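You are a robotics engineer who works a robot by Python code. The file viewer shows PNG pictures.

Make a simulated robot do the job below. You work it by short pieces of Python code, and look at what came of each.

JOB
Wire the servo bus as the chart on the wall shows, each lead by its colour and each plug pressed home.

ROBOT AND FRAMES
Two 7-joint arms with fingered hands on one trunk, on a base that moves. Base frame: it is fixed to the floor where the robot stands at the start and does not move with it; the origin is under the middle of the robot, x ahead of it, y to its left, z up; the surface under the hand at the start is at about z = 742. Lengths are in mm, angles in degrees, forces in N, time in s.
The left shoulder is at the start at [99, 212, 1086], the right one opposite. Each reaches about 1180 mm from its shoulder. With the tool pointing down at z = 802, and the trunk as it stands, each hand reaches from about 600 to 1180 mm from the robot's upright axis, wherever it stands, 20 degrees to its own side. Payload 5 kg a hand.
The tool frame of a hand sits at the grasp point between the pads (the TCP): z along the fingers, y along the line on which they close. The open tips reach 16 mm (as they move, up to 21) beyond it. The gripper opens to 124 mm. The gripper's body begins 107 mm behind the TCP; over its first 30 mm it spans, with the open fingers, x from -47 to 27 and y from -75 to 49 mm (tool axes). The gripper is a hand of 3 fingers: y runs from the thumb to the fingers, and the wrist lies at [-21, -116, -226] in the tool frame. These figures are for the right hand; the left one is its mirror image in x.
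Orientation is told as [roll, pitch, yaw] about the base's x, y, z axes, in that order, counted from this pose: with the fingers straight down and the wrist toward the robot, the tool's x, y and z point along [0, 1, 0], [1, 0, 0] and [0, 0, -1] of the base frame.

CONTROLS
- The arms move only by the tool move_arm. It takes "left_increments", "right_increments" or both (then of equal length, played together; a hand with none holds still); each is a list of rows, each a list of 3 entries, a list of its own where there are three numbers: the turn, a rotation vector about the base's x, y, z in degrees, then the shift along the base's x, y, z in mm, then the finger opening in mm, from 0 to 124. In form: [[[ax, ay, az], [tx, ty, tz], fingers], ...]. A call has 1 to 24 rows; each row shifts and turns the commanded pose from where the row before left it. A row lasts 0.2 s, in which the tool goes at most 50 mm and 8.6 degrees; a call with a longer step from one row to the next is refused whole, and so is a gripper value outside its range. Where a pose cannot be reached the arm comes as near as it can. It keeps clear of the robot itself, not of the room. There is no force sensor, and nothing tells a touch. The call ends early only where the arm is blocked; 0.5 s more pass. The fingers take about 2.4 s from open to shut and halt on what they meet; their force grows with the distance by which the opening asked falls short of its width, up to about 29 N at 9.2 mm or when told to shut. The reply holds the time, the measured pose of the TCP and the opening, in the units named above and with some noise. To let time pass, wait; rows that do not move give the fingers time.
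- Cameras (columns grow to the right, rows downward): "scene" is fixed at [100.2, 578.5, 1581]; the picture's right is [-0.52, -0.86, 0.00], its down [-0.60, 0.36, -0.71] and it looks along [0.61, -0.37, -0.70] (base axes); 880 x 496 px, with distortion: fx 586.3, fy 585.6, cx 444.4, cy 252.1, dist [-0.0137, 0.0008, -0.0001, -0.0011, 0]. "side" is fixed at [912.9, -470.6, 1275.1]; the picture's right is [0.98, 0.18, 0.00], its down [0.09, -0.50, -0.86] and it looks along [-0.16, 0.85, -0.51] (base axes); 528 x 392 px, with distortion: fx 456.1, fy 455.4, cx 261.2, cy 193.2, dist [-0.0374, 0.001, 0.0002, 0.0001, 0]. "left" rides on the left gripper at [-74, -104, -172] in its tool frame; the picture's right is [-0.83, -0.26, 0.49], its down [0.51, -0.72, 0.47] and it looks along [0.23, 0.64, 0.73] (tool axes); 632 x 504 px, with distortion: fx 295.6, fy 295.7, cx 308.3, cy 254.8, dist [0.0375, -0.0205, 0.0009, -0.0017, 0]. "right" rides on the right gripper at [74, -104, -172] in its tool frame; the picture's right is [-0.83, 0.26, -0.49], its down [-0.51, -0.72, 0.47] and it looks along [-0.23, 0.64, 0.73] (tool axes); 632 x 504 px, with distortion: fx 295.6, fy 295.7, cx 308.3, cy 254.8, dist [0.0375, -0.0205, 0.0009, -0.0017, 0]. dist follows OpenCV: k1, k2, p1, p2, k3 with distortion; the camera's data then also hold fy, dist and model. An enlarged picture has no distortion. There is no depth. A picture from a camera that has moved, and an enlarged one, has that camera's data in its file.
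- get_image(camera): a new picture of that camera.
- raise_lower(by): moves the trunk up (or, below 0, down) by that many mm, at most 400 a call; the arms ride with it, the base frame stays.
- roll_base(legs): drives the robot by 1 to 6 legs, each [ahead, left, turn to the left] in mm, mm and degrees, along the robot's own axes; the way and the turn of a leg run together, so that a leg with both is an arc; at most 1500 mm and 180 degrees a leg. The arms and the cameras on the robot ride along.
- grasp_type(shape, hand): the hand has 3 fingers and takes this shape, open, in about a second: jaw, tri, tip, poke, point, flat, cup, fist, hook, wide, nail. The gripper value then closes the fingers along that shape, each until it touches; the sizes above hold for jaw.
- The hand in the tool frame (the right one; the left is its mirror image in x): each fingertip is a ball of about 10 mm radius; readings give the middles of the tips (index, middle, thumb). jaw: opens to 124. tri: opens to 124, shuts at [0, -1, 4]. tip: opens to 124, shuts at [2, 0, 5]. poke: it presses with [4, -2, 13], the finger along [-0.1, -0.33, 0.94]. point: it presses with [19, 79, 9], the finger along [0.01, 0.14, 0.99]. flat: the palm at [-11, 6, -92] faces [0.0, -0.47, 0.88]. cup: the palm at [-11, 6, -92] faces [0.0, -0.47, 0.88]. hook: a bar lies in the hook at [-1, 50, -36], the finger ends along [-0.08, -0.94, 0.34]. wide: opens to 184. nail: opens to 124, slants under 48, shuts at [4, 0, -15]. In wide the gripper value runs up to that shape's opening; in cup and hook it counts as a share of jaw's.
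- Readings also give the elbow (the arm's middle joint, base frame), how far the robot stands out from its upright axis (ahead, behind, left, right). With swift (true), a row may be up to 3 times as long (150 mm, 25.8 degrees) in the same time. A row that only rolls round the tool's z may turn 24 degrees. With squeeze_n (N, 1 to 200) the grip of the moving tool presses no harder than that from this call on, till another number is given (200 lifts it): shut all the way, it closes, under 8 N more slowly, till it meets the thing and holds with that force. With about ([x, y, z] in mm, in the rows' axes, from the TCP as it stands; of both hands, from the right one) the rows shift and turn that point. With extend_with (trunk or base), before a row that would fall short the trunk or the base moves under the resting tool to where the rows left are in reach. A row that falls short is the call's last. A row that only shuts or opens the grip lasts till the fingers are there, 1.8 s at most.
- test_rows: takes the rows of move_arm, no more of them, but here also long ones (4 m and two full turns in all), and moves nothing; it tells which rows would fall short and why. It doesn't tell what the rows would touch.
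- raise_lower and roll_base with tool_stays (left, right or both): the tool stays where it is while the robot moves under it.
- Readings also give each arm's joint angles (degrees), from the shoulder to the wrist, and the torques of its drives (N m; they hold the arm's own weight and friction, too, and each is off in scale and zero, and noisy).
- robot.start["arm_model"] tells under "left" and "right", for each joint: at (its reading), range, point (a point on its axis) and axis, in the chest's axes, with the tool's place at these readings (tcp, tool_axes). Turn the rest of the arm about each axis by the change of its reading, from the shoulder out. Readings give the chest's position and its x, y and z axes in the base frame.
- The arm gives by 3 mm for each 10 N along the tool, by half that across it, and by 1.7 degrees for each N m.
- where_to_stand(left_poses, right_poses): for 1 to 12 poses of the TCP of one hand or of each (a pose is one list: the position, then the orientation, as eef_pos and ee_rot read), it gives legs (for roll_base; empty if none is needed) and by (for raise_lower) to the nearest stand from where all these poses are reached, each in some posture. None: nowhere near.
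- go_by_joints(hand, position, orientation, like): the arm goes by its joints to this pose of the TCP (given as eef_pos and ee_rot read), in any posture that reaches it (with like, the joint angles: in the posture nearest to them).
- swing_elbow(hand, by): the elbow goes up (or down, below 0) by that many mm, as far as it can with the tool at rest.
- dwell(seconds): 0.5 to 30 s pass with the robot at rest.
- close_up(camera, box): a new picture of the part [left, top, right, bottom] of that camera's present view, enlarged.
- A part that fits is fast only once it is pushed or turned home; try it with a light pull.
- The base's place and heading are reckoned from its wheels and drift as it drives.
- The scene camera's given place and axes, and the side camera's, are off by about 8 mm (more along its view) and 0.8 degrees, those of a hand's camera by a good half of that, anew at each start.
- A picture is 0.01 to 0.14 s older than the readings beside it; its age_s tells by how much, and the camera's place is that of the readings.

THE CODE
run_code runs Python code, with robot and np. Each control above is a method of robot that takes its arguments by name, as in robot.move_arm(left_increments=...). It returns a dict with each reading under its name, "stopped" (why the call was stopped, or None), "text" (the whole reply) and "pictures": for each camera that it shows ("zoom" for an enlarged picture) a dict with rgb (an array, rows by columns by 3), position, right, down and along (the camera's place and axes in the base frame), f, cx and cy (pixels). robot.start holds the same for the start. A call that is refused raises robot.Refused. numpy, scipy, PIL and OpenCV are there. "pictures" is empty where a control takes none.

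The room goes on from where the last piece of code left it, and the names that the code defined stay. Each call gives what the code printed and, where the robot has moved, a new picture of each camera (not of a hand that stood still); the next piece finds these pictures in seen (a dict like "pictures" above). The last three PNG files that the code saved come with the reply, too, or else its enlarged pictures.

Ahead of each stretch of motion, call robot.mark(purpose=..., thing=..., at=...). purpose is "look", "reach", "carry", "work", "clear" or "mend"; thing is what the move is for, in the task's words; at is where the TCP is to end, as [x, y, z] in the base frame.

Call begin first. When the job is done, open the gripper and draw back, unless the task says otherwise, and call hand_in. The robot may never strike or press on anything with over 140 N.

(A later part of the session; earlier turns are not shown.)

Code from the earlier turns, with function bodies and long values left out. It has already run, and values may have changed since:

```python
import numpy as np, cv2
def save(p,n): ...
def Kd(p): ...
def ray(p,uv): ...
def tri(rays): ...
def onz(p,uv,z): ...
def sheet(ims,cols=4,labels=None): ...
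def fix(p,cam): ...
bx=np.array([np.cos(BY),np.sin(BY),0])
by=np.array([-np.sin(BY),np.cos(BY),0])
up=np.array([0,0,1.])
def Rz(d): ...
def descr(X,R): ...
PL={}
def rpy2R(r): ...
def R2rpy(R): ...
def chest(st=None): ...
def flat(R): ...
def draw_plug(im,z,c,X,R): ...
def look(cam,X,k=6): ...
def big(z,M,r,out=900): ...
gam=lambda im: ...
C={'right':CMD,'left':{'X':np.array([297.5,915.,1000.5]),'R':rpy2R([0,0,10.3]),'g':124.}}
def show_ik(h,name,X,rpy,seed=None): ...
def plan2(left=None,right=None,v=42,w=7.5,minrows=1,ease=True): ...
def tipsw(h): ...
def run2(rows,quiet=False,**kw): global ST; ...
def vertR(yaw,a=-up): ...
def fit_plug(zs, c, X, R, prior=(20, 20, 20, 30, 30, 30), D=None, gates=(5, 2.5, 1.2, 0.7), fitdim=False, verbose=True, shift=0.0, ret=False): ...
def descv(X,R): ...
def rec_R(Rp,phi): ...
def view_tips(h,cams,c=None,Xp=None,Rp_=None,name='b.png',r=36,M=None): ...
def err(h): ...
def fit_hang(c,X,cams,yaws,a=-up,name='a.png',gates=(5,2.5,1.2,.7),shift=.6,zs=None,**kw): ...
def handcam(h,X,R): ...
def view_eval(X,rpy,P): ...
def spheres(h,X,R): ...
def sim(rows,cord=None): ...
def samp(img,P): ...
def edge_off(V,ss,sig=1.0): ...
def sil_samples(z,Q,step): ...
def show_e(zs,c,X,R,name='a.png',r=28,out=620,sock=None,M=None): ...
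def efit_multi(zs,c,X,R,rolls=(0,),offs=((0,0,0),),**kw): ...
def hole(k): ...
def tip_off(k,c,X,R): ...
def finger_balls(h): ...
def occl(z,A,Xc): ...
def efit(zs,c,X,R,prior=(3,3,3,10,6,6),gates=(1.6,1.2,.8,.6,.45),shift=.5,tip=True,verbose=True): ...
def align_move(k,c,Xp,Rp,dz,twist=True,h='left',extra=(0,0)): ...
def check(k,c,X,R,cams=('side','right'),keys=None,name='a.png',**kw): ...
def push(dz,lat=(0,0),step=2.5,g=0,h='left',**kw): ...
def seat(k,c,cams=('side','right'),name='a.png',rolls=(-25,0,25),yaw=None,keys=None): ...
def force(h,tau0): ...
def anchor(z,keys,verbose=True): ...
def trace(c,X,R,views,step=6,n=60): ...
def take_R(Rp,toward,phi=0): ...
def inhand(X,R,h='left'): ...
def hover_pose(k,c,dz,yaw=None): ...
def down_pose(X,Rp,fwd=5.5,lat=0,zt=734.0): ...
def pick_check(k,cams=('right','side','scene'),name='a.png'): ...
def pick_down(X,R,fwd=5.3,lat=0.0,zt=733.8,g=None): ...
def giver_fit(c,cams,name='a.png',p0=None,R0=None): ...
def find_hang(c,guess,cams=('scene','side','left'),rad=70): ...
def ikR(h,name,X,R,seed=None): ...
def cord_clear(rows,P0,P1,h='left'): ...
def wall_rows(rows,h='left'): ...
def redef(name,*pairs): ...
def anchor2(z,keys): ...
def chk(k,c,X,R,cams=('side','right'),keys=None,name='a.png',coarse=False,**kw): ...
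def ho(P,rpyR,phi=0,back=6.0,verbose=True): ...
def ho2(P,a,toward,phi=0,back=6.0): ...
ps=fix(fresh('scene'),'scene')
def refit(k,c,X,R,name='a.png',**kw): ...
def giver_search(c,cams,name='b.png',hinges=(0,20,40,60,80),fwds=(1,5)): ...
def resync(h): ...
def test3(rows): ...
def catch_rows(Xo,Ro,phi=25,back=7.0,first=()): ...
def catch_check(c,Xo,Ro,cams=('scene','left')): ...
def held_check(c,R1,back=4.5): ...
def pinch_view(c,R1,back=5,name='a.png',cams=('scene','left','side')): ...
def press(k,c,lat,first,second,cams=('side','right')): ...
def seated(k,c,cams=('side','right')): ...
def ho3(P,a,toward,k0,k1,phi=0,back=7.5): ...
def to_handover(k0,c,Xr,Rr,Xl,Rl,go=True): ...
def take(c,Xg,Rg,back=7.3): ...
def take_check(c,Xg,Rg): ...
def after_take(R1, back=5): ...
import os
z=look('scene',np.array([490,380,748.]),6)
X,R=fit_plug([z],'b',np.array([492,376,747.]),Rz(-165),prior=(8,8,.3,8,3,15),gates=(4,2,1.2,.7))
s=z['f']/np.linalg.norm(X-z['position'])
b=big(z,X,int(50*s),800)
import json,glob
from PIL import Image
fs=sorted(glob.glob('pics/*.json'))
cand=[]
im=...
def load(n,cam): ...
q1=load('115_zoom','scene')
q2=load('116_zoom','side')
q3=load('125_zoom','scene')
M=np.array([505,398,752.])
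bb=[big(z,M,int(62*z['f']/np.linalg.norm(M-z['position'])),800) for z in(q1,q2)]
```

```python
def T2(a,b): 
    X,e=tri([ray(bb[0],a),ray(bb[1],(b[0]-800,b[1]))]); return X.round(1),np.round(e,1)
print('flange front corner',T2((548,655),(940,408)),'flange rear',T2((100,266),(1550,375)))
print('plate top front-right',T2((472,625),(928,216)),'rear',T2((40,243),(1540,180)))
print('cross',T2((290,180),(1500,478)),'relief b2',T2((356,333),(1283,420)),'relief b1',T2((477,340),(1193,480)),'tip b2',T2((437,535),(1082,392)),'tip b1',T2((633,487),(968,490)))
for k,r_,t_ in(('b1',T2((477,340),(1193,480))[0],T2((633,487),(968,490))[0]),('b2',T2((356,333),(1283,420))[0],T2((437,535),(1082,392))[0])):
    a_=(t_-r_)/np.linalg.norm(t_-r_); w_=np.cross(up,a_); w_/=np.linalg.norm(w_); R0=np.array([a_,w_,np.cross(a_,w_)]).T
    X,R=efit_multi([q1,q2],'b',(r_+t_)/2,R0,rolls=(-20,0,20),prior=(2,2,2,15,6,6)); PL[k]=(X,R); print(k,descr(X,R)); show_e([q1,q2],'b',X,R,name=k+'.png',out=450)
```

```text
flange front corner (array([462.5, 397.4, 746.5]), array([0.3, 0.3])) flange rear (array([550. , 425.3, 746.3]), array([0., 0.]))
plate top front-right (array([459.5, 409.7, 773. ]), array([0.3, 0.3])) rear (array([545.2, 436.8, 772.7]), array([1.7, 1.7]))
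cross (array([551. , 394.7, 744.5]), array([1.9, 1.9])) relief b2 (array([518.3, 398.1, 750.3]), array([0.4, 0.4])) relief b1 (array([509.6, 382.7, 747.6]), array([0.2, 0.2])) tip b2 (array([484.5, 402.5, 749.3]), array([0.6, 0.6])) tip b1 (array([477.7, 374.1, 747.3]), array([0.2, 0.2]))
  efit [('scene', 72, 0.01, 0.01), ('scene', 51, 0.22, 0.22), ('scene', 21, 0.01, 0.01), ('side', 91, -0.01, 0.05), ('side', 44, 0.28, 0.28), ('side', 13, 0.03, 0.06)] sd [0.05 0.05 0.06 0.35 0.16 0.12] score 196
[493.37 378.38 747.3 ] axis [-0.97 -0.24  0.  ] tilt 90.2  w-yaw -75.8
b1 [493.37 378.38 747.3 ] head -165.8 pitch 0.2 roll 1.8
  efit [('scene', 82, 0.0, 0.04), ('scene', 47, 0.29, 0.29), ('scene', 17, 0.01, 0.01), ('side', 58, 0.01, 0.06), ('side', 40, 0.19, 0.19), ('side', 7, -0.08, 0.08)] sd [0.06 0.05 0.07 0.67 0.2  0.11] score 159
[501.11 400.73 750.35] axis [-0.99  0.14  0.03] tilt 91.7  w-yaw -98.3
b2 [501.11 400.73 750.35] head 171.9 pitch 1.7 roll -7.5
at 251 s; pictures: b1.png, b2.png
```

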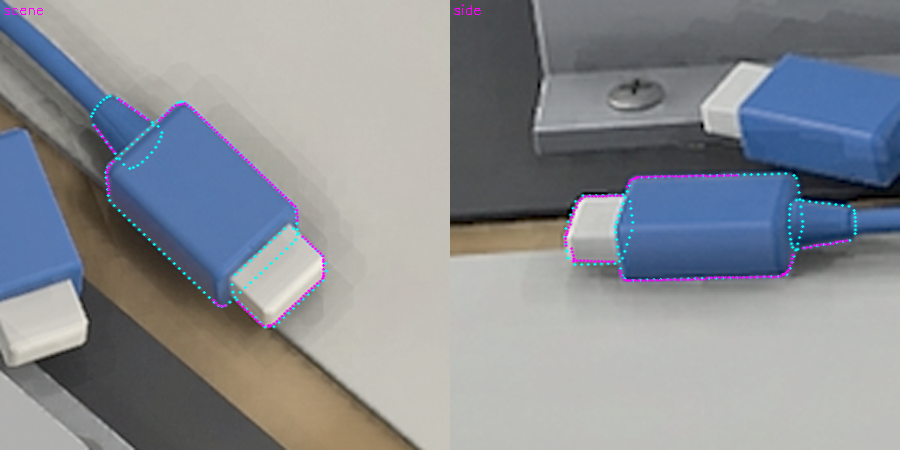

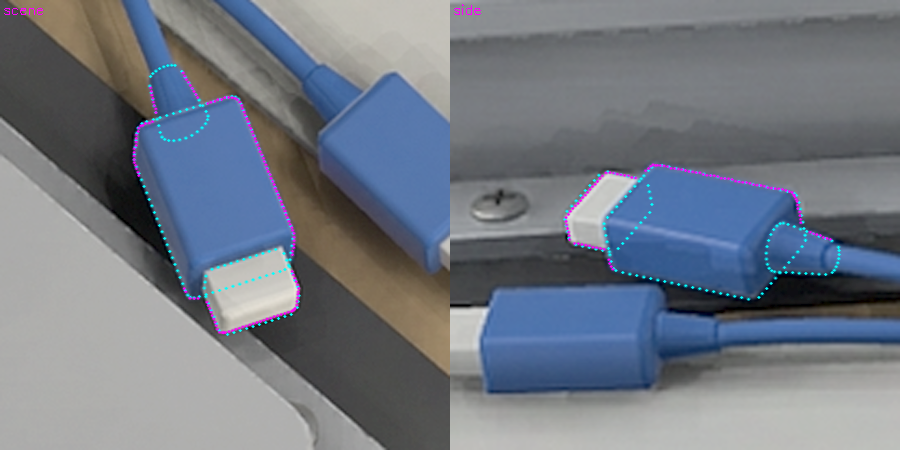

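```python
def B(x,y,z): return x*bx+y*by+z*up
Rs=rpy2R([5,0,16]); ib=np.array([-2.4,12.5,5.5])
Ps=B(572.5,225,0)-Rs@ib; Ps[2]=762; print(Ps)
L0,LR0=C['left']['X']-[0,0,1.5],C['left']['R'].copy()
sv=(C['left']['X'].copy(),C['left']['g']); C['left']['X']=L0; C['left']['g']=18
rows=plan2(left=[(L0+[0,0,26]-6*bx,LR0,19,2),(L0+[0,0,70]-55*bx,LR0,18),(np.array([580,320,870.]),rpy2R([2,0,-10]),8),(Ps+[0,0,50]-8*by,Rs,4),(Ps+[0,0,20],Rs,4,2)])
sim(rows); C['left']['X'],C['left']['g']=sv; test3(rows)
ikR('left','sweep',Ps,Rs,[97,48,-48,120,63,-74,66]); ikR('left','end',Ps+11*bx-66*by,Rs,[97,48,-48,120,63,-74,66]);
```

```text
[462.55 389.12 762.  ]
18 rows; hands apart [126, 128, 130, 105, 81, 68, 68, 84, 110, 136, 139, 141, 146, 152, 151, 158, 161, 162] 
 wall min 82 lowest 786 cord span [0, 0, 0, 0, 0, 0, 0, 0, 0, 0, 0, 0, 0, 0, 0, 0, 0, 0]
every row is in reach
left fingertips at the last pose, as now bent (base frame): [[471.0, 388.0, 778.0], [456.0, 395.0, 856.0], [449.0, 388.0, 781.0]]
left sweep err 0.0 margin 10 [114.  44. -92. 133.  40. -96.  92.] elbow [ 235.  786. 1008.] wrist [351. 359. 989.]
left end err 0.0 margin 16 [118.  34. -96. 127.  43. -96.  97.] elbow [ 294.  732. 1027.] wrist [382. 299. 989.]
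at 251 s; pictures: scene, side
```

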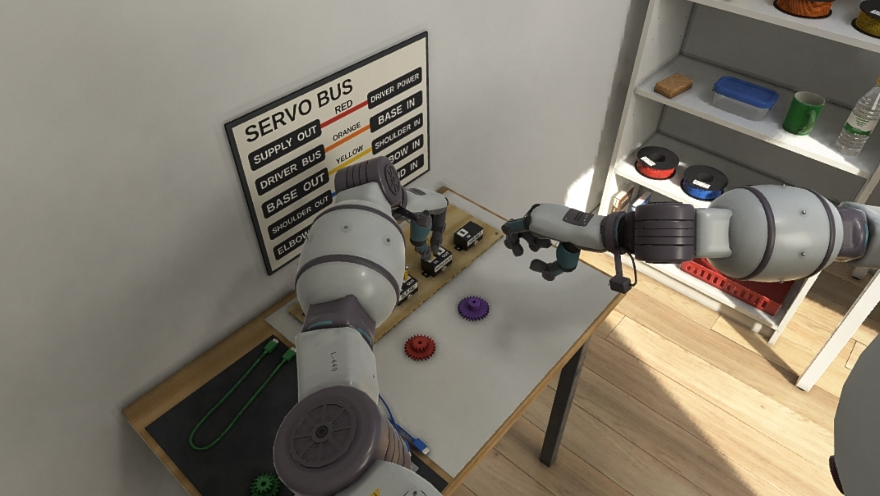

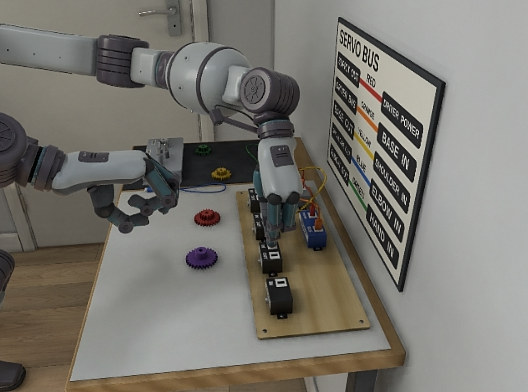

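```python
robot.mark(purpose='clear',thing='yellow plug in SHOULDER IN',at=(C['left']['X']+[0,0,40]).round().tolist())
run2({'left':[[[0,0,0],[0,0,-1.5],0],[[0,0,0],[0,0,0],18]]},quiet=True)
rows=plan2(left=[(L0+[0,0,26]-6*bx,LR0,19,2),(L0+[0,0,70]-55*bx,LR0,18),(np.array([580,320,870.]),rpy2R([2,0,-10]),8),(Ps+[0,0,50]-8*by,Rs,4),(Ps+[0,0,20],Rs,4,2)],
           right=[(np.array([555,85,850.]),rpy2R([0,-8,5]),18)])
sim(rows); test3(rows)
robot.mark(purpose='reach',thing='plug of the blue lead, to slide it clear of the gear plate',at=Ps.round().tolist())
r=run2(rows)
T=tipsw('left'); print('balls (bx,by,z)',np.c_[T@bx,T@by,T[:,2]])
view_tips('left',('side','left','scene'),'b',*PL['b1'],r=55,M=B(578,220,760))
```

```text
18 rows; hands apart [127, 130, 134, 116, 95, 87, 88, 100, 110, 105, 100, 94, 90, 93, 91, 96, 100, 101] 
 wall min 82 lowest 786 cord span [0, 0, 0, 0, 0, 0, 0, 0, 0, 0, 0, 0, 0, 0, 0, 0, 0, 0]
every row is in reach
left fingertips at the last pose, as now bent (base frame): [[480.0, 393.0, 777.0], [455.0, 395.0, 840.0], [442.0, 384.0, 779.0]]
right fingertips at the last pose, as now bent (base frame): [[573.0, 92.0, 868.0], [546.0, 71.0, 908.0], [534.0, 86.0, 865.0]]
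left t 257.0 tcp [461.5 389.  782.3] rpy [5.0, -0.1, 16.3] err [-1.05 -0.12  0.3 ] [ 0.03 -0.1   0.3 ] w 4.3 tips [[-2.8, 10.3, 4.4], [0.4, -12.1, 3.4]]
   q [118.6, 43.6, -93.8, 133.9, 43.4, -95.8, 94.0] tau [33.04, 2.73, 13.22, 1.91, -0.91, -0.25, -0.05] elbow [244.0, 789.6, 1036.7]
right t 257.0 tcp [557.7  84.  851.7] rpy [-0.3, -8.0, 4.8] err [ 2.7 -1.   1.7] [-0.3  -0.03 -0.24] w 18.7 tips [[5.0, 18.2, -14.3], [2.7, -19.6, -15.9]]
   q [93.4, 63.6, -57.4, 136.6, 39.4, -87.2, 69.8] tau [18.45, 12.69, 18.01, 3.63, -1.73, 0.37, 0.28] elbow [288.8, -365.7, 972.3]
   chest [-44.5, 210.1, 1098.1] stopped None
balls (bx,by,z) [[569.27 224.85 777.69]
 [555.15 235.02 840.56]
 [546.97 228.6  778.93]]
at 257 s; pictures: scene, right, left, side, b.png
```

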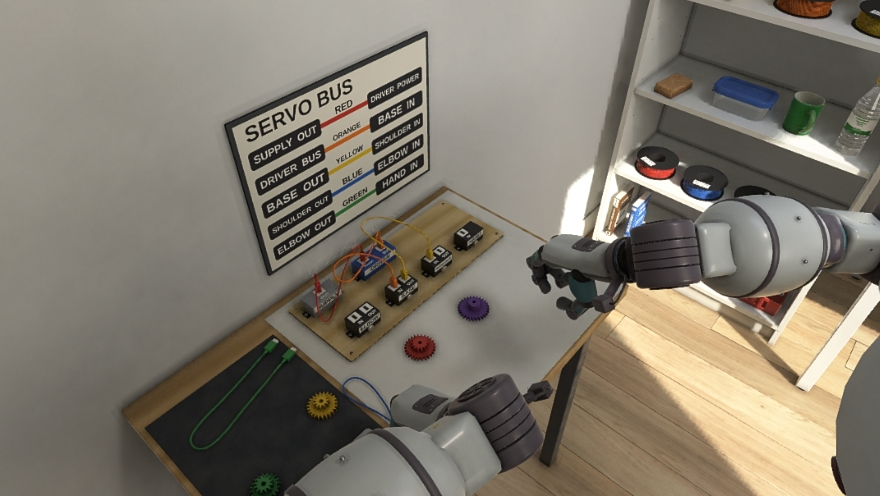

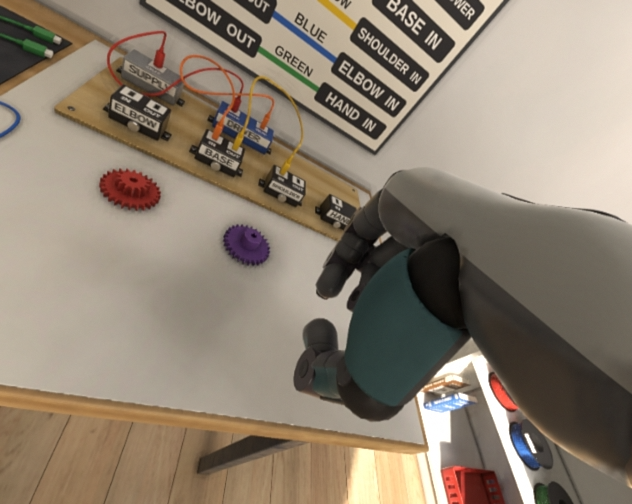

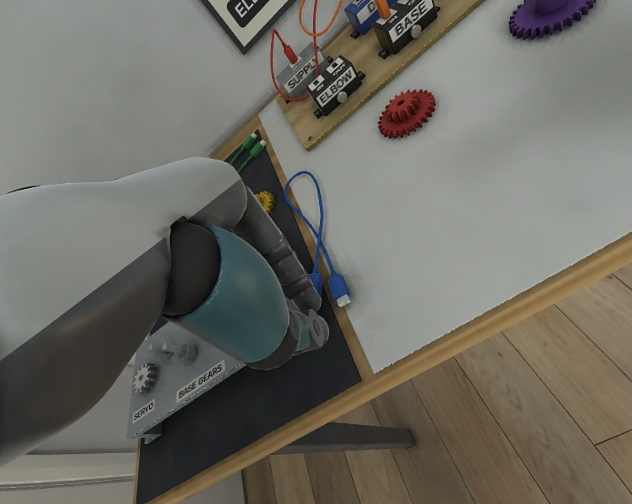

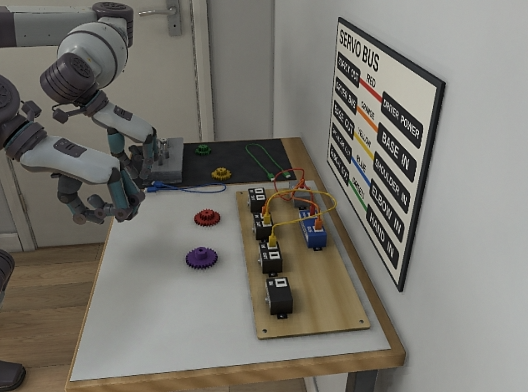

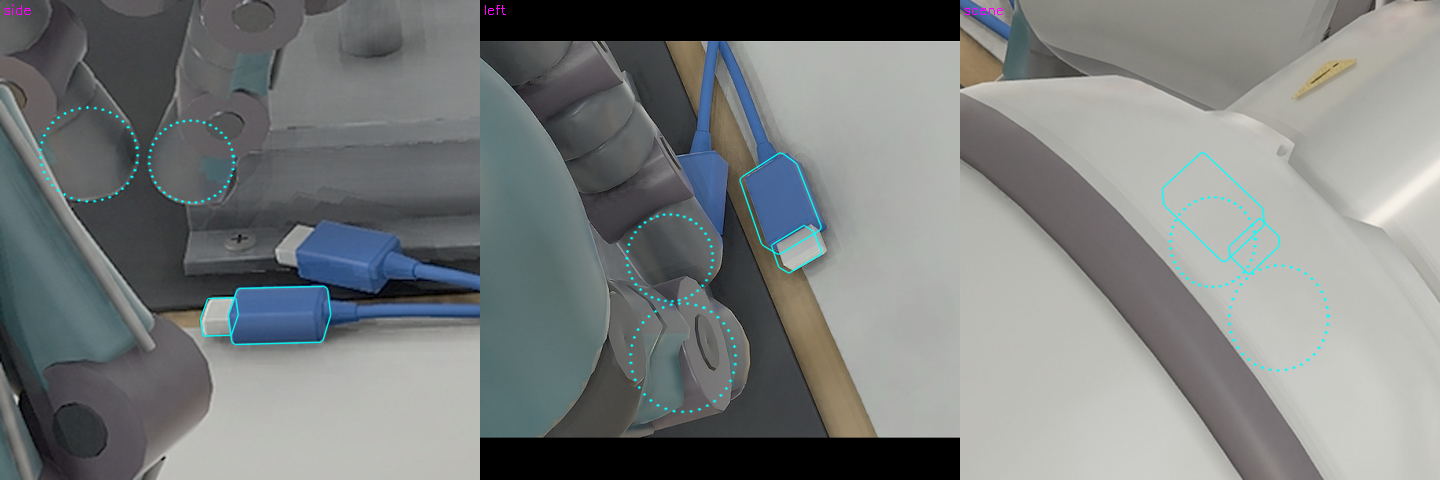

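```python
b0=T[0]; c0=C['left']['X'].copy()
def Wb(x,y,z=756.3): return c0+(B(x,y,z)-b0)
rows=plan2(left=[(Wb(572.5,225,761),Rs,4,2),(Wb(573,223.5),Rs,4,1),(Wb(578,213),Rs,4,1.5),(Wb(578.5,196),Rs,4,1.5),(Wb(581.5,179),Rs,4,1.5),(Wb(587,165),Rs,4,1.5)])
sim(rows); test3(rows)
robot.mark(purpose='work',thing='plug of the blue lead, sliding it clear of the gear plate',at=Wb(587,165).round().tolist())
r=run2(rows)
T=tipsw('left'); print('balls (bx,by,z)',np.c_[T@bx,T@by,T[:,2]])
view_tips('left',('side','left'),r=70,M=B(600,185,750))
```

```text
11 rows; hands apart [103, 106, 109, 109, 104, 96, 87, 79, 72, 68, 67] 
 wall min 353 lowest 764 cord span [0, 0, 0, 0, 0, 0, 0, 0, 0, 0, 0]
every row is in reach
left fingertips at the last pose, as now bent (base frame): [[508.0, 338.0, 756.0], [490.0, 344.0, 819.0], [485.0, 334.0, 758.0]]
left t 259.5 tcp [496.3 336.7 759.9] rpy [5.0, 0.0, 16.3] err [-1.59 -0.97 -0.71] [-0.   0.   0.3] w 4.4 tips [[-2.8, 10.3, 4.4], [0.4, -12.1, 3.4]]
   q [117.2, 35.2, -94.6, 126.9, 42.2, -96.3, 95.7] tau [34.47, 3.99, 14.58, 2.43, -1.0, -0.13, -0.03] elbow [287.9, 736.6, 1022.5]
   chest [-44.3, 210.1, 1097.8] stopped None
balls (bx,by,z) [[586.22 164.36 755.27]
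 [572.21 174.53 818.16]
 [563.92 168.11 756.55]]
at 260 s; pictures: scene, left, side, b.png
```

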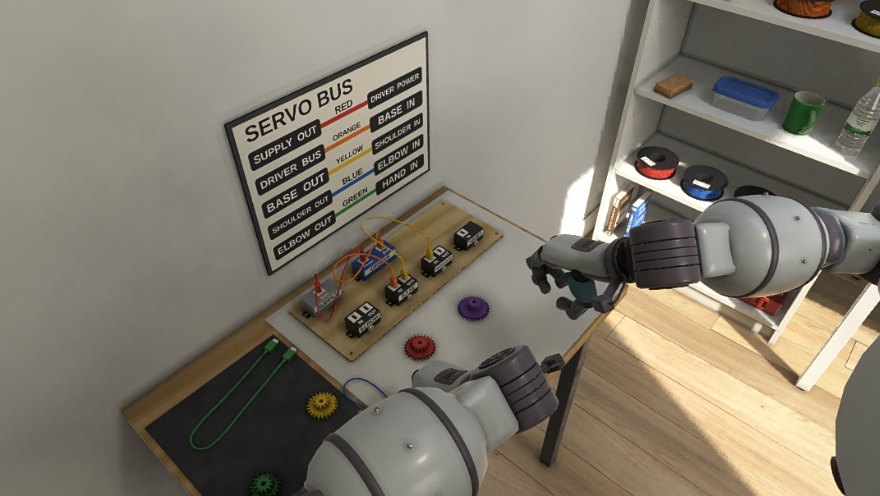

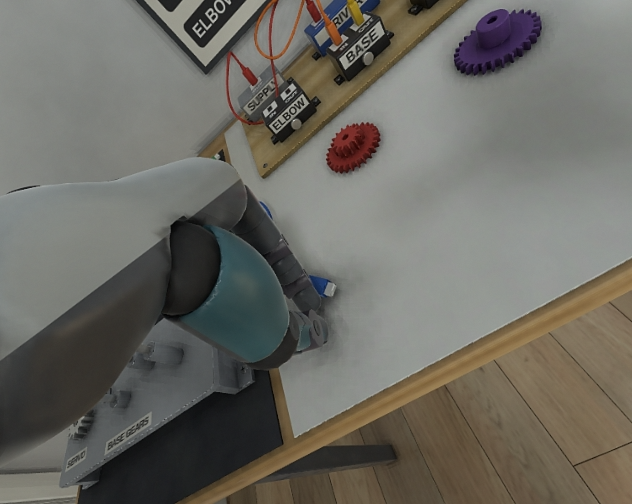

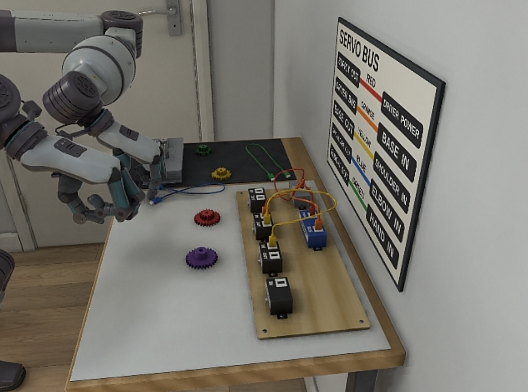

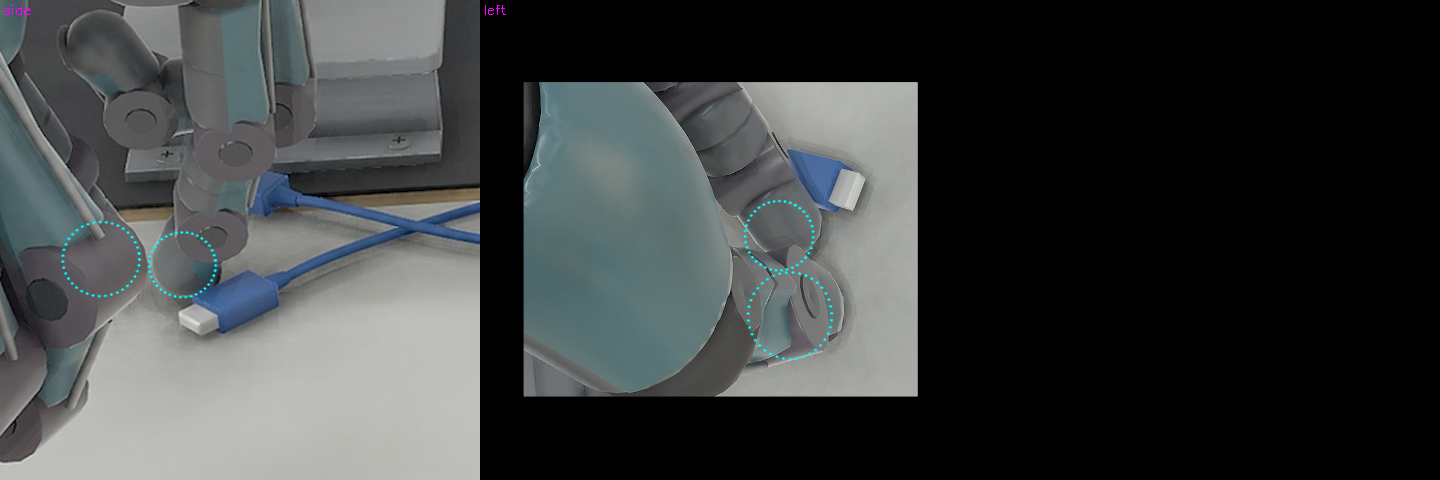

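```python
M=B(598,152,747.2); zs=[look(k,M,6 if k=='side' else 4) for k in('side','left')]
for z in zs: z['fb']=finger_balls('left')
best=None
for hd in(-140,-125,-110):
    t=fit_plug(zs[:1],'b',M,Rz(hd),prior=(10,10,.3,2,1,15),gates=(6,3,1.5,.7),verbose=False,ret=True)
    if best is None or t[2]>best[2]: best=t
X,R=efit_multi(zs,'b',best[0],best[1],shift=1.5,prior=(2,2,.3,3,1,5)); print(descr(X,R),X@bx,X@by); PL['b1']=(X,R); show_e(zs,'b',X,R,out=500)
Py,Ry=down_pose(X,R,fwd=3); ch=chest(); print(Py,R2rpy(Ry)); ikR('right','pick',Py,Ry,[125,22,-106,119,55,-102,133]);
```

```text
efit [('side', 105, 0.01, 0.06), ('side', 41, 0.09, 0.09), ('side', 14, 0.0, 0.01), ('left', 21, -0.01, 0.15)] sd [0.21 0.43 0.27 0.41 0.27 0.42] score 131
[522.84 334.51 746.98] axis [-0.47 -0.88  0.03] tilt 91.5  w-yaw -28.1
[522.84 334.51 746.98] head -118.1 pitch 1.5 roll 1.7 600.5665848819582 156.78567324692244
[519.97 327.43 734.  ] [  0.     0.   -28.14]
right pick err 0.0 margin 12 [ 125.   22. -106.  116.   56. -102.  134.] elbow [ 485.  -59. 1070.] wrist [408. 363. 960.]
at 260 s; pictures: a.png
```

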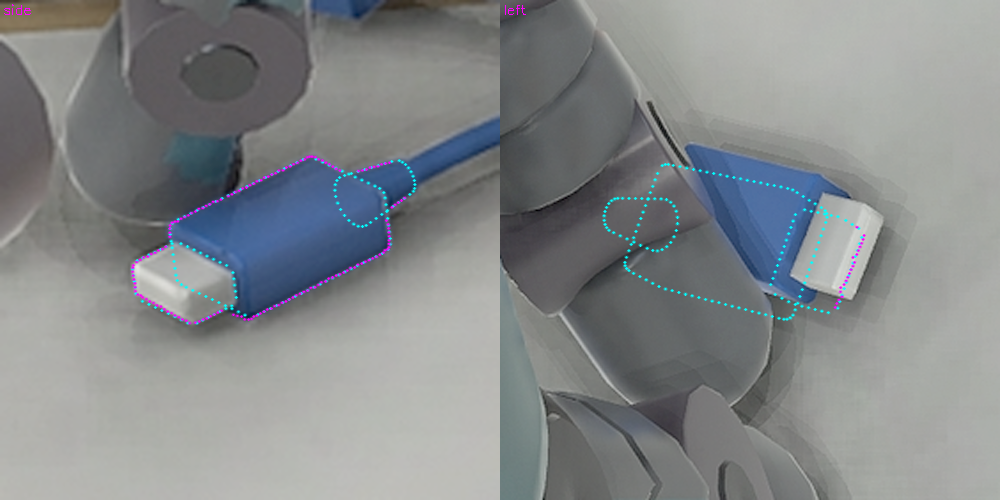

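```python
pts=np.array([onz(ps,uv,745) for uv in((420,446),(405,432),(392,420),(370,408),(350,398),(343,387),(348,379),(360,378),(375,388),(387,405),(393,420),(400,435),(404,448))]); print('blue length centre to centre',np.linalg.norm(np.diff(pts,axis=0),axis=1).sum())
Phov=Py+[0,0,26]; L0=C['left']['X'].copy()
rows=plan2(left=[(L0+[-2,3,28],Rs,6,1.5),(np.array([560,400,860.]),rpy2R([-10,0,10]),20),(np.array([665,440,925.]),rpy2R([-26,0,5]),32),(np.array([665,440,925.1]),rpy2R([-26,0,5]),32,3)],
           right=[(np.array([553,100,848.]),rpy2R([0,-6,3]),18,3),(np.array([535,250,815.]),rpy2R([0,0,-18]),18,4),(Phov+[0,0,14],Ry,18,2),(Phov,Ry,18,1.5)])
sim(rows); test3(rows)
```

```text
blue length centre to centre 361.7803601084959
14 rows; hands apart [62, 52, 46, 64, 84, 89, 97, 116, 132, 124, 117, 117, 119, 120] 
 wall min 155 lowest 764 cord span [0, 0, 0, 0, 0, 0, 0, 0, 0, 0, 0, 0, 0, 0]
every row is in reach
left fingertips at the last pose, as now bent (base frame): [[675.0, 436.0, 922.0], [656.0, 476.0, 971.0], [652.0, 437.0, 923.0]]
right fingertips at the last pose, as now bent (base frame): [[541.0, 323.0, 775.0], [512.0, 318.0, 819.0], [505.0, 340.0, 778.0]]
at 260 s; pictures: scene, side
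```

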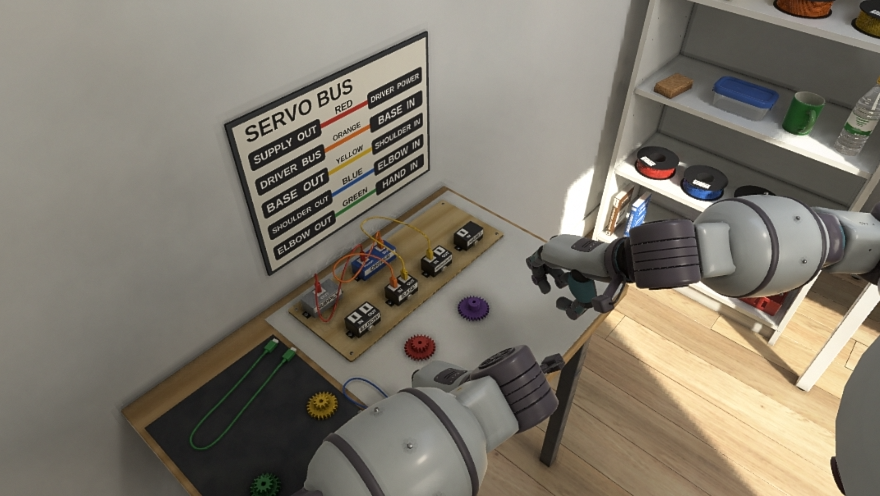

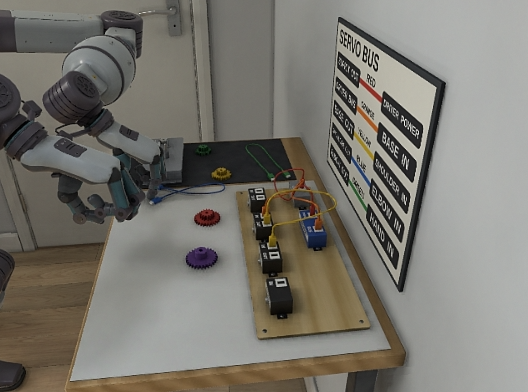

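```python
robot.mark(purpose='reach',thing='plug of the blue lead',at=Py.round().tolist())
r=run2(rows)
X,R,zs=pick_check('b1',cams=('right','side'))
```

```text
left t 262.8 tcp [664.1 439.6 924.8] rpy [-26.1, -0.1, 5.4] err [-0.9 -0.4 -0.3] [-0.09 -0.11  0.4 ] w 32.2 tips [[-1.7, 25.2, 5.0], [-0.4, -26.8, 2.8]]
   q [120.1, 50.6, -78.3, 105.0, 72.6, -56.1, 61.4] tau [37.86, 3.21, 17.16, 0.59, -0.01, 1.35, 0.05] elbow [196.1, 823.8, 1060.2]
right t 262.8 tcp [521.1 327.9 759.1] rpy [-0.4, 0.1, -28.3] err [ 1.13  0.47 -0.9 ] [-0.31  0.28 -0.16] w 18.7 tips [[5.0, 18.2, -14.3], [2.7, -19.6, -15.9]]
   q [118.1, 23.7, -94.6, 116.1, 51.6, -110.4, 127.3] tau [30.1, 2.87, 20.54, 4.65, -1.3, -0.51, 0.19] elbow [475.8, -69.7, 1017.0]
   chest [-44.4, 210.1, 1098.6] stopped None
  efit [('right', 74, 0.08, 0.08), ('right', 24, 0.04, 0.04), ('side', 91, 0.01, 0.05), ('side', 43, 0.2, 0.2)] sd [0.31 0.61 0.4  0.39 0.19 0.18] score 169
[523.26 334.23 747.21] axis [-0.5  -0.86  0.  ] tilt 90.2  w-yaw -30.2
[523.26 334.23 747.21] head -120.2 pitch 0.2 roll 2.2 [array([ 0.1 , -0.32,  0.29]), array([-0.01,  0.01,  0.01])]
at 263 s; pictures: scene, right, left, side, a.png
```

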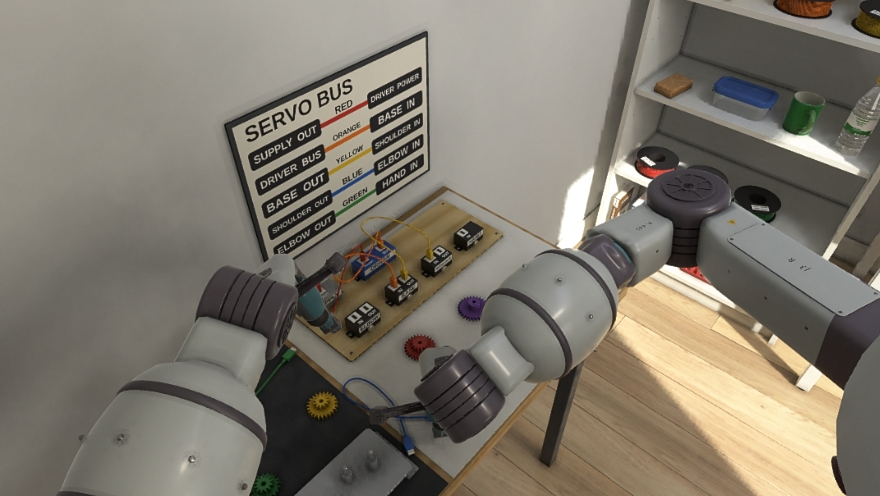

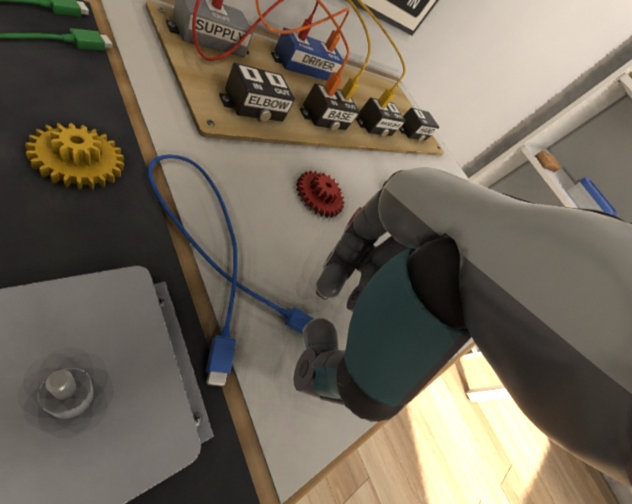

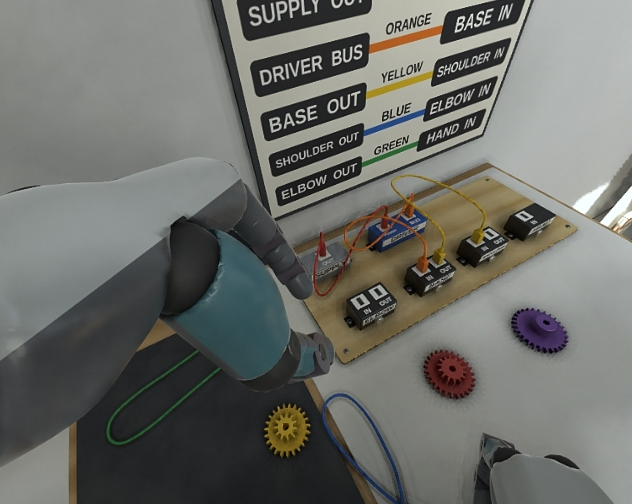

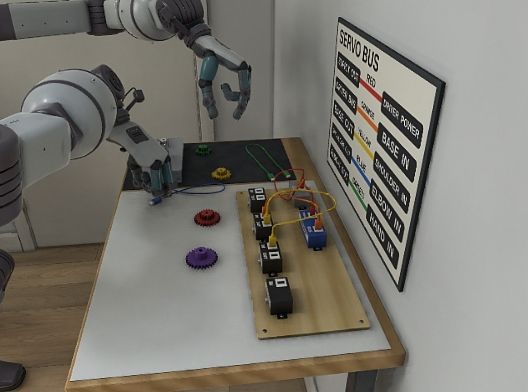

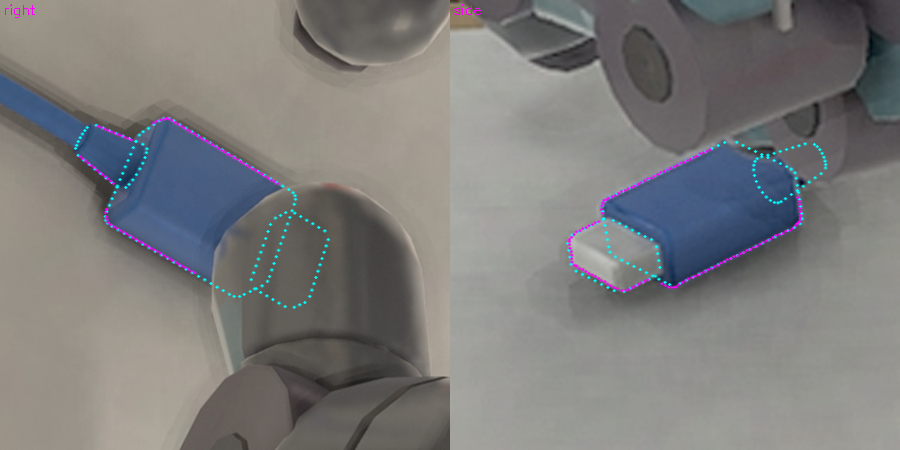

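```python
Xn=pick_down(X,R,fwd=3.8,lat=0)
r=run2({'right':[[[0,0,0],[0,0,0],0]]},squeeze_n=5); F=flat(R); print('tips rel plug',(tipsw('right')[[0,2]]-X)@F)
rows={'right':[[[0,0,0],[0,0,8],0]]*3}; test3(rows)
robot.mark(purpose='carry',thing='blue lead',at=(C['right']['X']+[0,0,24]).round().tolist())
r=run2(rows)
Xg,Rg=giver_fit('b',('side','right'),p0=np.array([6.5,-1,-7]))
```

```text
right t 264.3 tcp [521.5 326.9 736.5] rpy [-0.1, 0.0, -28.4] err [2.57 0.23 2.7 ] [-0.09  0.05 -0.26] w 18.9 tips [[5.2, 19.1, -14.4], [2.7, -19.6, -15.9]]
   q [125.8, 22.1, -105.6, 115.7, 56.2, -101.9, 133.6] tau [26.56, 2.6, 18.02, 2.93, -0.73, -0.04, 0.25] elbow [482.9, -58.8, 1073.8]
   chest [-44.2, 210.8, 1097.5] stopped None
tips rel plug [[  1.4   21.09   3.68]
 [  5.11 -17.51   5.19]]
right t 265.0 tcp [521.4 327.  737.1] rpy [0.0, 0.0, -28.4] err [2.47 0.33 3.3 ] [-0.   -0.   -0.26] w 8.6 tips [[5.8, 14.1, -14.1], [2.3, -15.0, -16.9]]
   q [125.9, 22.1, -105.6, 115.7, 56.2, -101.9, 133.6] tau [26.55, 2.25, 16.98, 4.68, -0.01, 0.12, -0.02] elbow [485.4, -57.8, 1072.9]
   chest [-44.2, 210.6, 1097.5] stopped None
tips rel plug [[  0.94  15.94   3.99]
 [  5.36 -13.03   6.79]]
every row is in reach
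right fingertips at the last pose, as now bent (base frame): [[536.0, 325.0, 773.0], [511.0, 317.0, 816.0], [508.0, 336.0, 775.0]]
right t 266.0 tcp [521.2 327.8 759. ] rpy [-0.4, 0.2, -28.3] err [2.27 1.13 1.2 ] [-0.26  0.37 -0.16] w 7.3 tips [[6.1, 13.8, -14.5], [2.8, -15.8, -17.1]]
   q [126.9, 22.5, -103.7, 116.3, 57.9, -103.4, 132.6] tau [29.42, 2.29, 19.62, 1.91, -1.29, -0.57, 0.41] elbow [486.6, -59.2, 1082.6]
   chest [-43.9, 210.8, 1097.4] stopped None
  efit [('side', 31, -0.03, 0.13), ('right', 5, 0.05, 0.11), ('right', 10, -0.01, 0.07)] sd [0.5  0.88 0.61 2.79 1.25 1.12] score 22
[525.19 336.66 769.42] axis [-0.43 -0.9  -0.02] tilt 89.1  w-yaw -25.5
in tool [  9.61  -0.73 -10.49] [-1.    0.04  0.02] [0.05 0.96 0.28] balls [[  4.06  12.63   7.97]
 [  5.99 -16.64   2.17]]
at 266 s; pictures: scene, right, side, a.png
```

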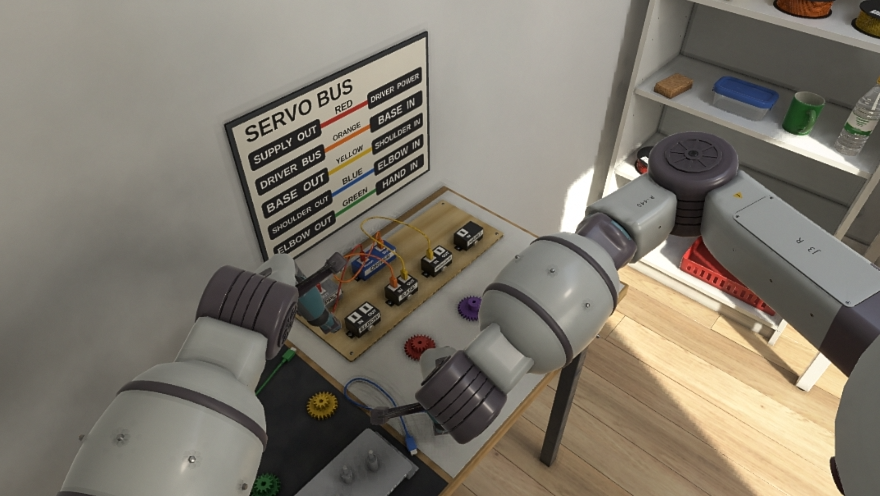

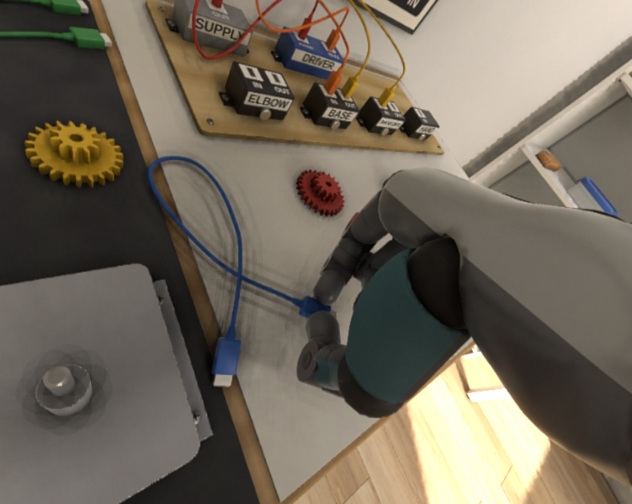

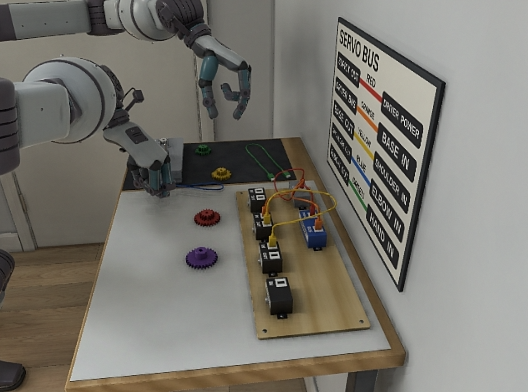

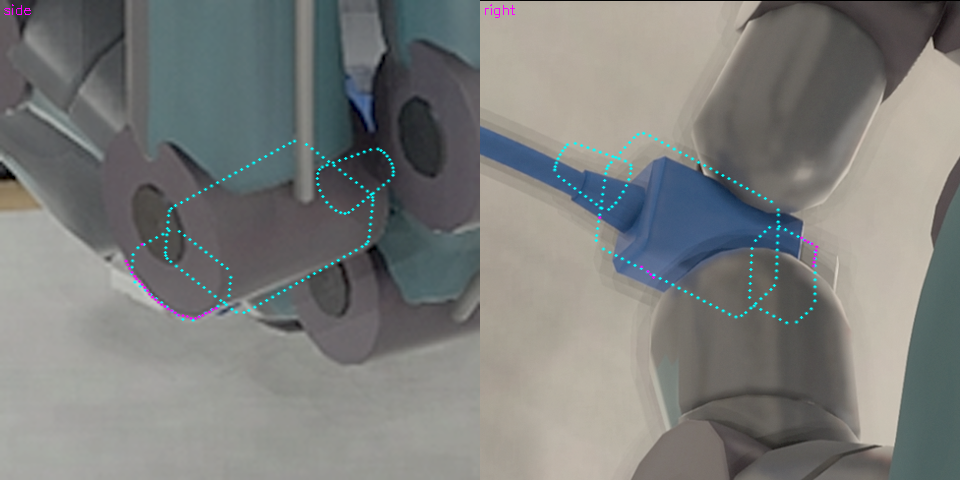

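```python
rows=plan2(right=[(np.array([535,328,860.]),rpy2R([0,-6,-26]),0),(np.array([565,315,1050.]),rpy2R([0,-24,-20]),0),(np.array([590,290,1165.]),rpy2R([0,-38,-17]),0,4),(np.array([650,205,1220.]),rpy2R([0,-45,-15]),0,7)],v=40)
sim(rows); test3(rows); ch=chest(); show_ik('right','hang',(650,205,1220),(0,-45,-15))
Rl=rec_R(vertR(18),25); ikR('left','catch',np.array([685,230,860.]),Rl)
(A,ra),(Bs,rb)=spheres('left',np.array([685,230,860.]),Rl),spheres('right',np.array([650,205,1220.]),rpy2R([0,-45,-15])); print((np.linalg.norm(A[:,None]-Bs[None],axis=2)-ra[:,None]-rb[None]).min())
```

```text
21 rows; hands apart [117, 109, 87, 69, 58, 54, 58, 67, 76, 79, 86, 97, 108, 120, 133, 147, 154, 158, 161, 163, 164] 
 wall min 155 lowest 778 cord span [0, 0, 0, 0, 0, 0, 0, 0, 0, 0, 0, 0, 0, 0, 0, 0, 0, 0, 0, 0, 0]
every row is in reach
right fingertips at the last pose, as now bent (base frame): [[653.0, 211.0, 1241.0], [599.0, 207.0, 1267.0], [631.0, 214.0, 1223.0]]
right hang err 0.1 margin 2 [ 145.   38.  -82.  121.   28. -112.   84.] elbow [ 429. -188. 1217.] wrist [ 411.  247. 1298.]
left catch err 0.0 margin 38 [111.  27. -75. 105.  44. -75.  93.] elbow [323. 682. 977.] wrist [ 539.  303. 1055.]
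111.19599590643611
at 266 s; pictures: scene, side
```

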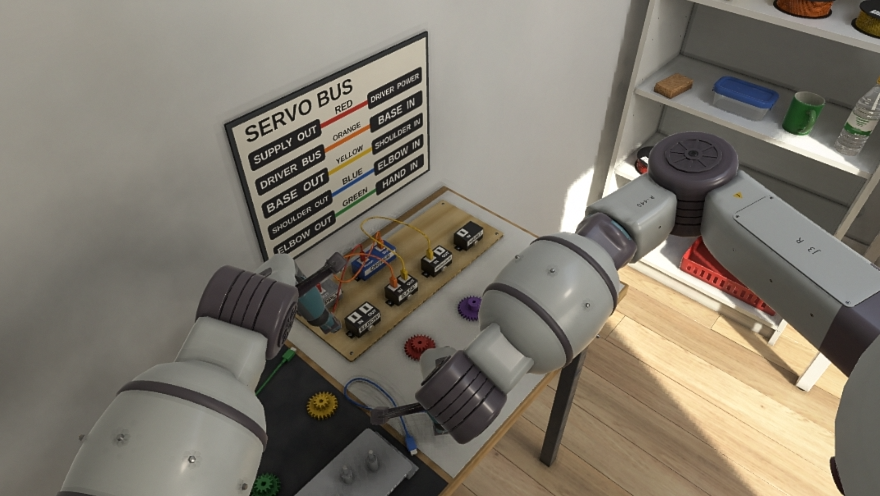

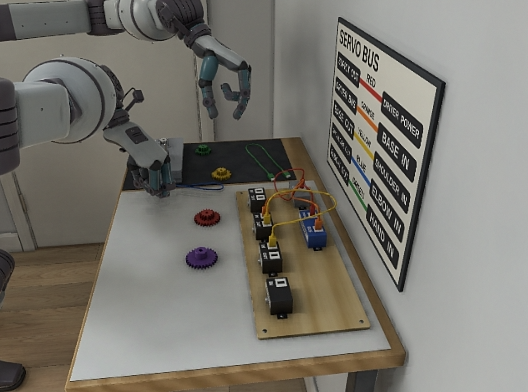

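```python
show_ik('right','hang',(660,175,1220),(0,-62,-8))
rows=plan2(right=[(np.array([538,326,860.]),rpy2R([0,-6,-24]),0),(np.array([572,308,1050.]),rpy2R([0,-26,-16]),0),(np.array([600,275,1165.]),rpy2R([0,-42,-11]),0,4),(np.array([660,175,1220.]),rpy2R([0,-62,-8]),0,8)],v=40)
sim(rows); t=robot.test_rows(right_increments=rows['right'])['text']; print(t[:200])
if t.startswith('every'):
    robot.mark(purpose='carry',thing='blue lead to the left hand',at=[660,175,1220])
    r=run2(rows); r=robot.dwell(seconds=3); ST=dict(r)
    Xh=find_hang('b',np.array([695,200,855.]),cams=('side','left'),rad=60)
```

```text
right hang err 0.0 margin 13 [ 123.   43.  -66.  130.   -1. -102.   69.] elbow [ 429. -229. 1078.] wrist [ 406.  189. 1224.]
22 rows; hands apart [117, 110, 90, 74, 65, 64, 69, 75, 85, 90, 100, 113, 126, 138, 145, 148, 150, 153, 157, 161, 164, 166] 
 wall min 155 lowest 778 cord span [0, 0, 0, 0, 0, 0, 0, 0, 0, 0, 0, 0, 0, 0, 0, 0, 0, 0, 0, 0, 0, 0]
every row is in reach
right fingertips at the last pose, as now bent (base frame): [[657.0, 182.0, 1240.0], [599.0, 172.0, 1250.0], [641.0, 181.0, 1216.0]]
right t 270.9 tcp [ 661.4  175.1 1221.2] rpy [-0.1, -61.7, -8.4] err [1.4 0.1 1.2] [-0.    0.3  -0.49] w 6.9 tips [[6.1, 13.8, -14.5], [1.9, -14.8, -17.7]]
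   q [151.4, 45.9, -98.0, 129.1, 11.7, -100.5, 91.2] tau [23.76, -2.83, 20.16, -3.15, -2.58, 0.04, 0.25] elbow [385.4, -251.0, 1234.4]
   chest [-45.3, 212.1, 1098.4] stopped None
found [679.97 239.89 899.23] [2.5 2.5]
at 274 s; pictures: scene, right, side
```

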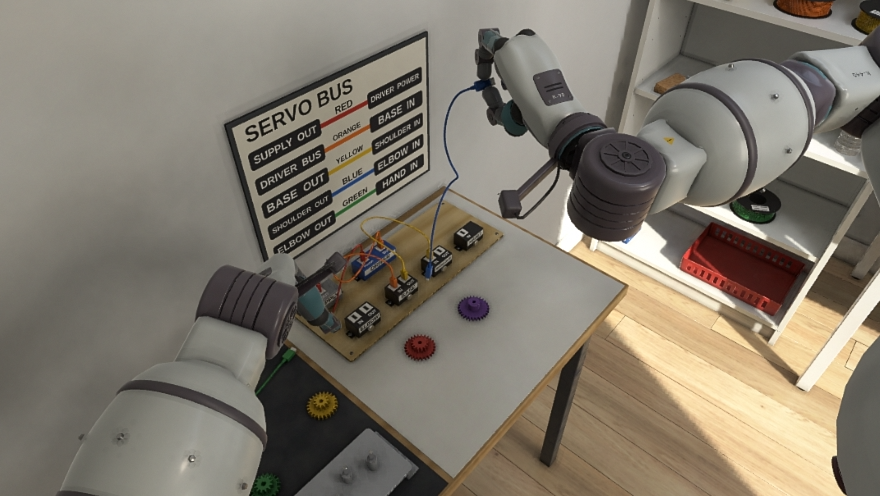

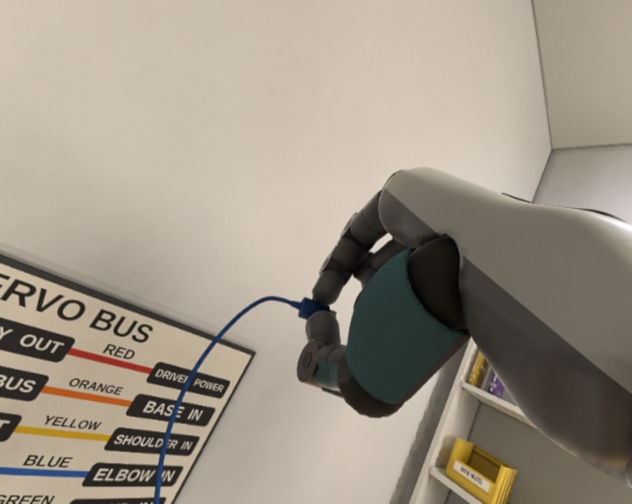

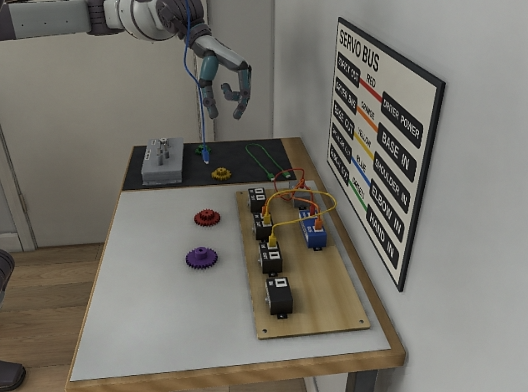

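```python
Xh=find_hang('b',Xh,cams=('scene','side','left'),rad=25)
Xo,Ro,zs=fit_hang('b',Xh-[0,0,2],('scene','side','left'),yaws=range(-90,90,20))
Xg,Rg=giver_search('b',('scene','right'),hinges=(0,15,30),fwds=(1,4))
```

```text
found [673.22 255.84 914.21] [2.1 1.9 0.8]
  n [78, 120, 155] rms [0.1  0.04 0.09]  shift [-0.01 -0.   -0.01  0.   -0.1  -0.75]
[671.82 257.61 909.46] axis [ 0.    0.11 -0.99] tilt 6.3  w-yaw -48.0
  efit [('scene', 32, 0.02, 0.03), ('scene', 43, -0.02, 0.04), ('scene', 20, 0.07, 0.07), ('right', 19, -0.08, 0.2), ('right', 20, 0.14, 0.19)] sd [1.03 0.74 0.66 1.09 0.66 0.14] score 94
[ 657.41  182.44 1222.85] axis [-0.09 -0.99  0.08] tilt 94.8  w-yaw 1.7
in tool [ 6.24 -0.99 -5.35] [[-1.0, 0.1, 0.01], [0.1, 0.99, 0.1], [0.0, 0.1, -1.0]] balls [[1.5, 13.7, 10.6], [2.8, -15.3, 10.9]]
at 274 s; pictures: a.png, b.png
```

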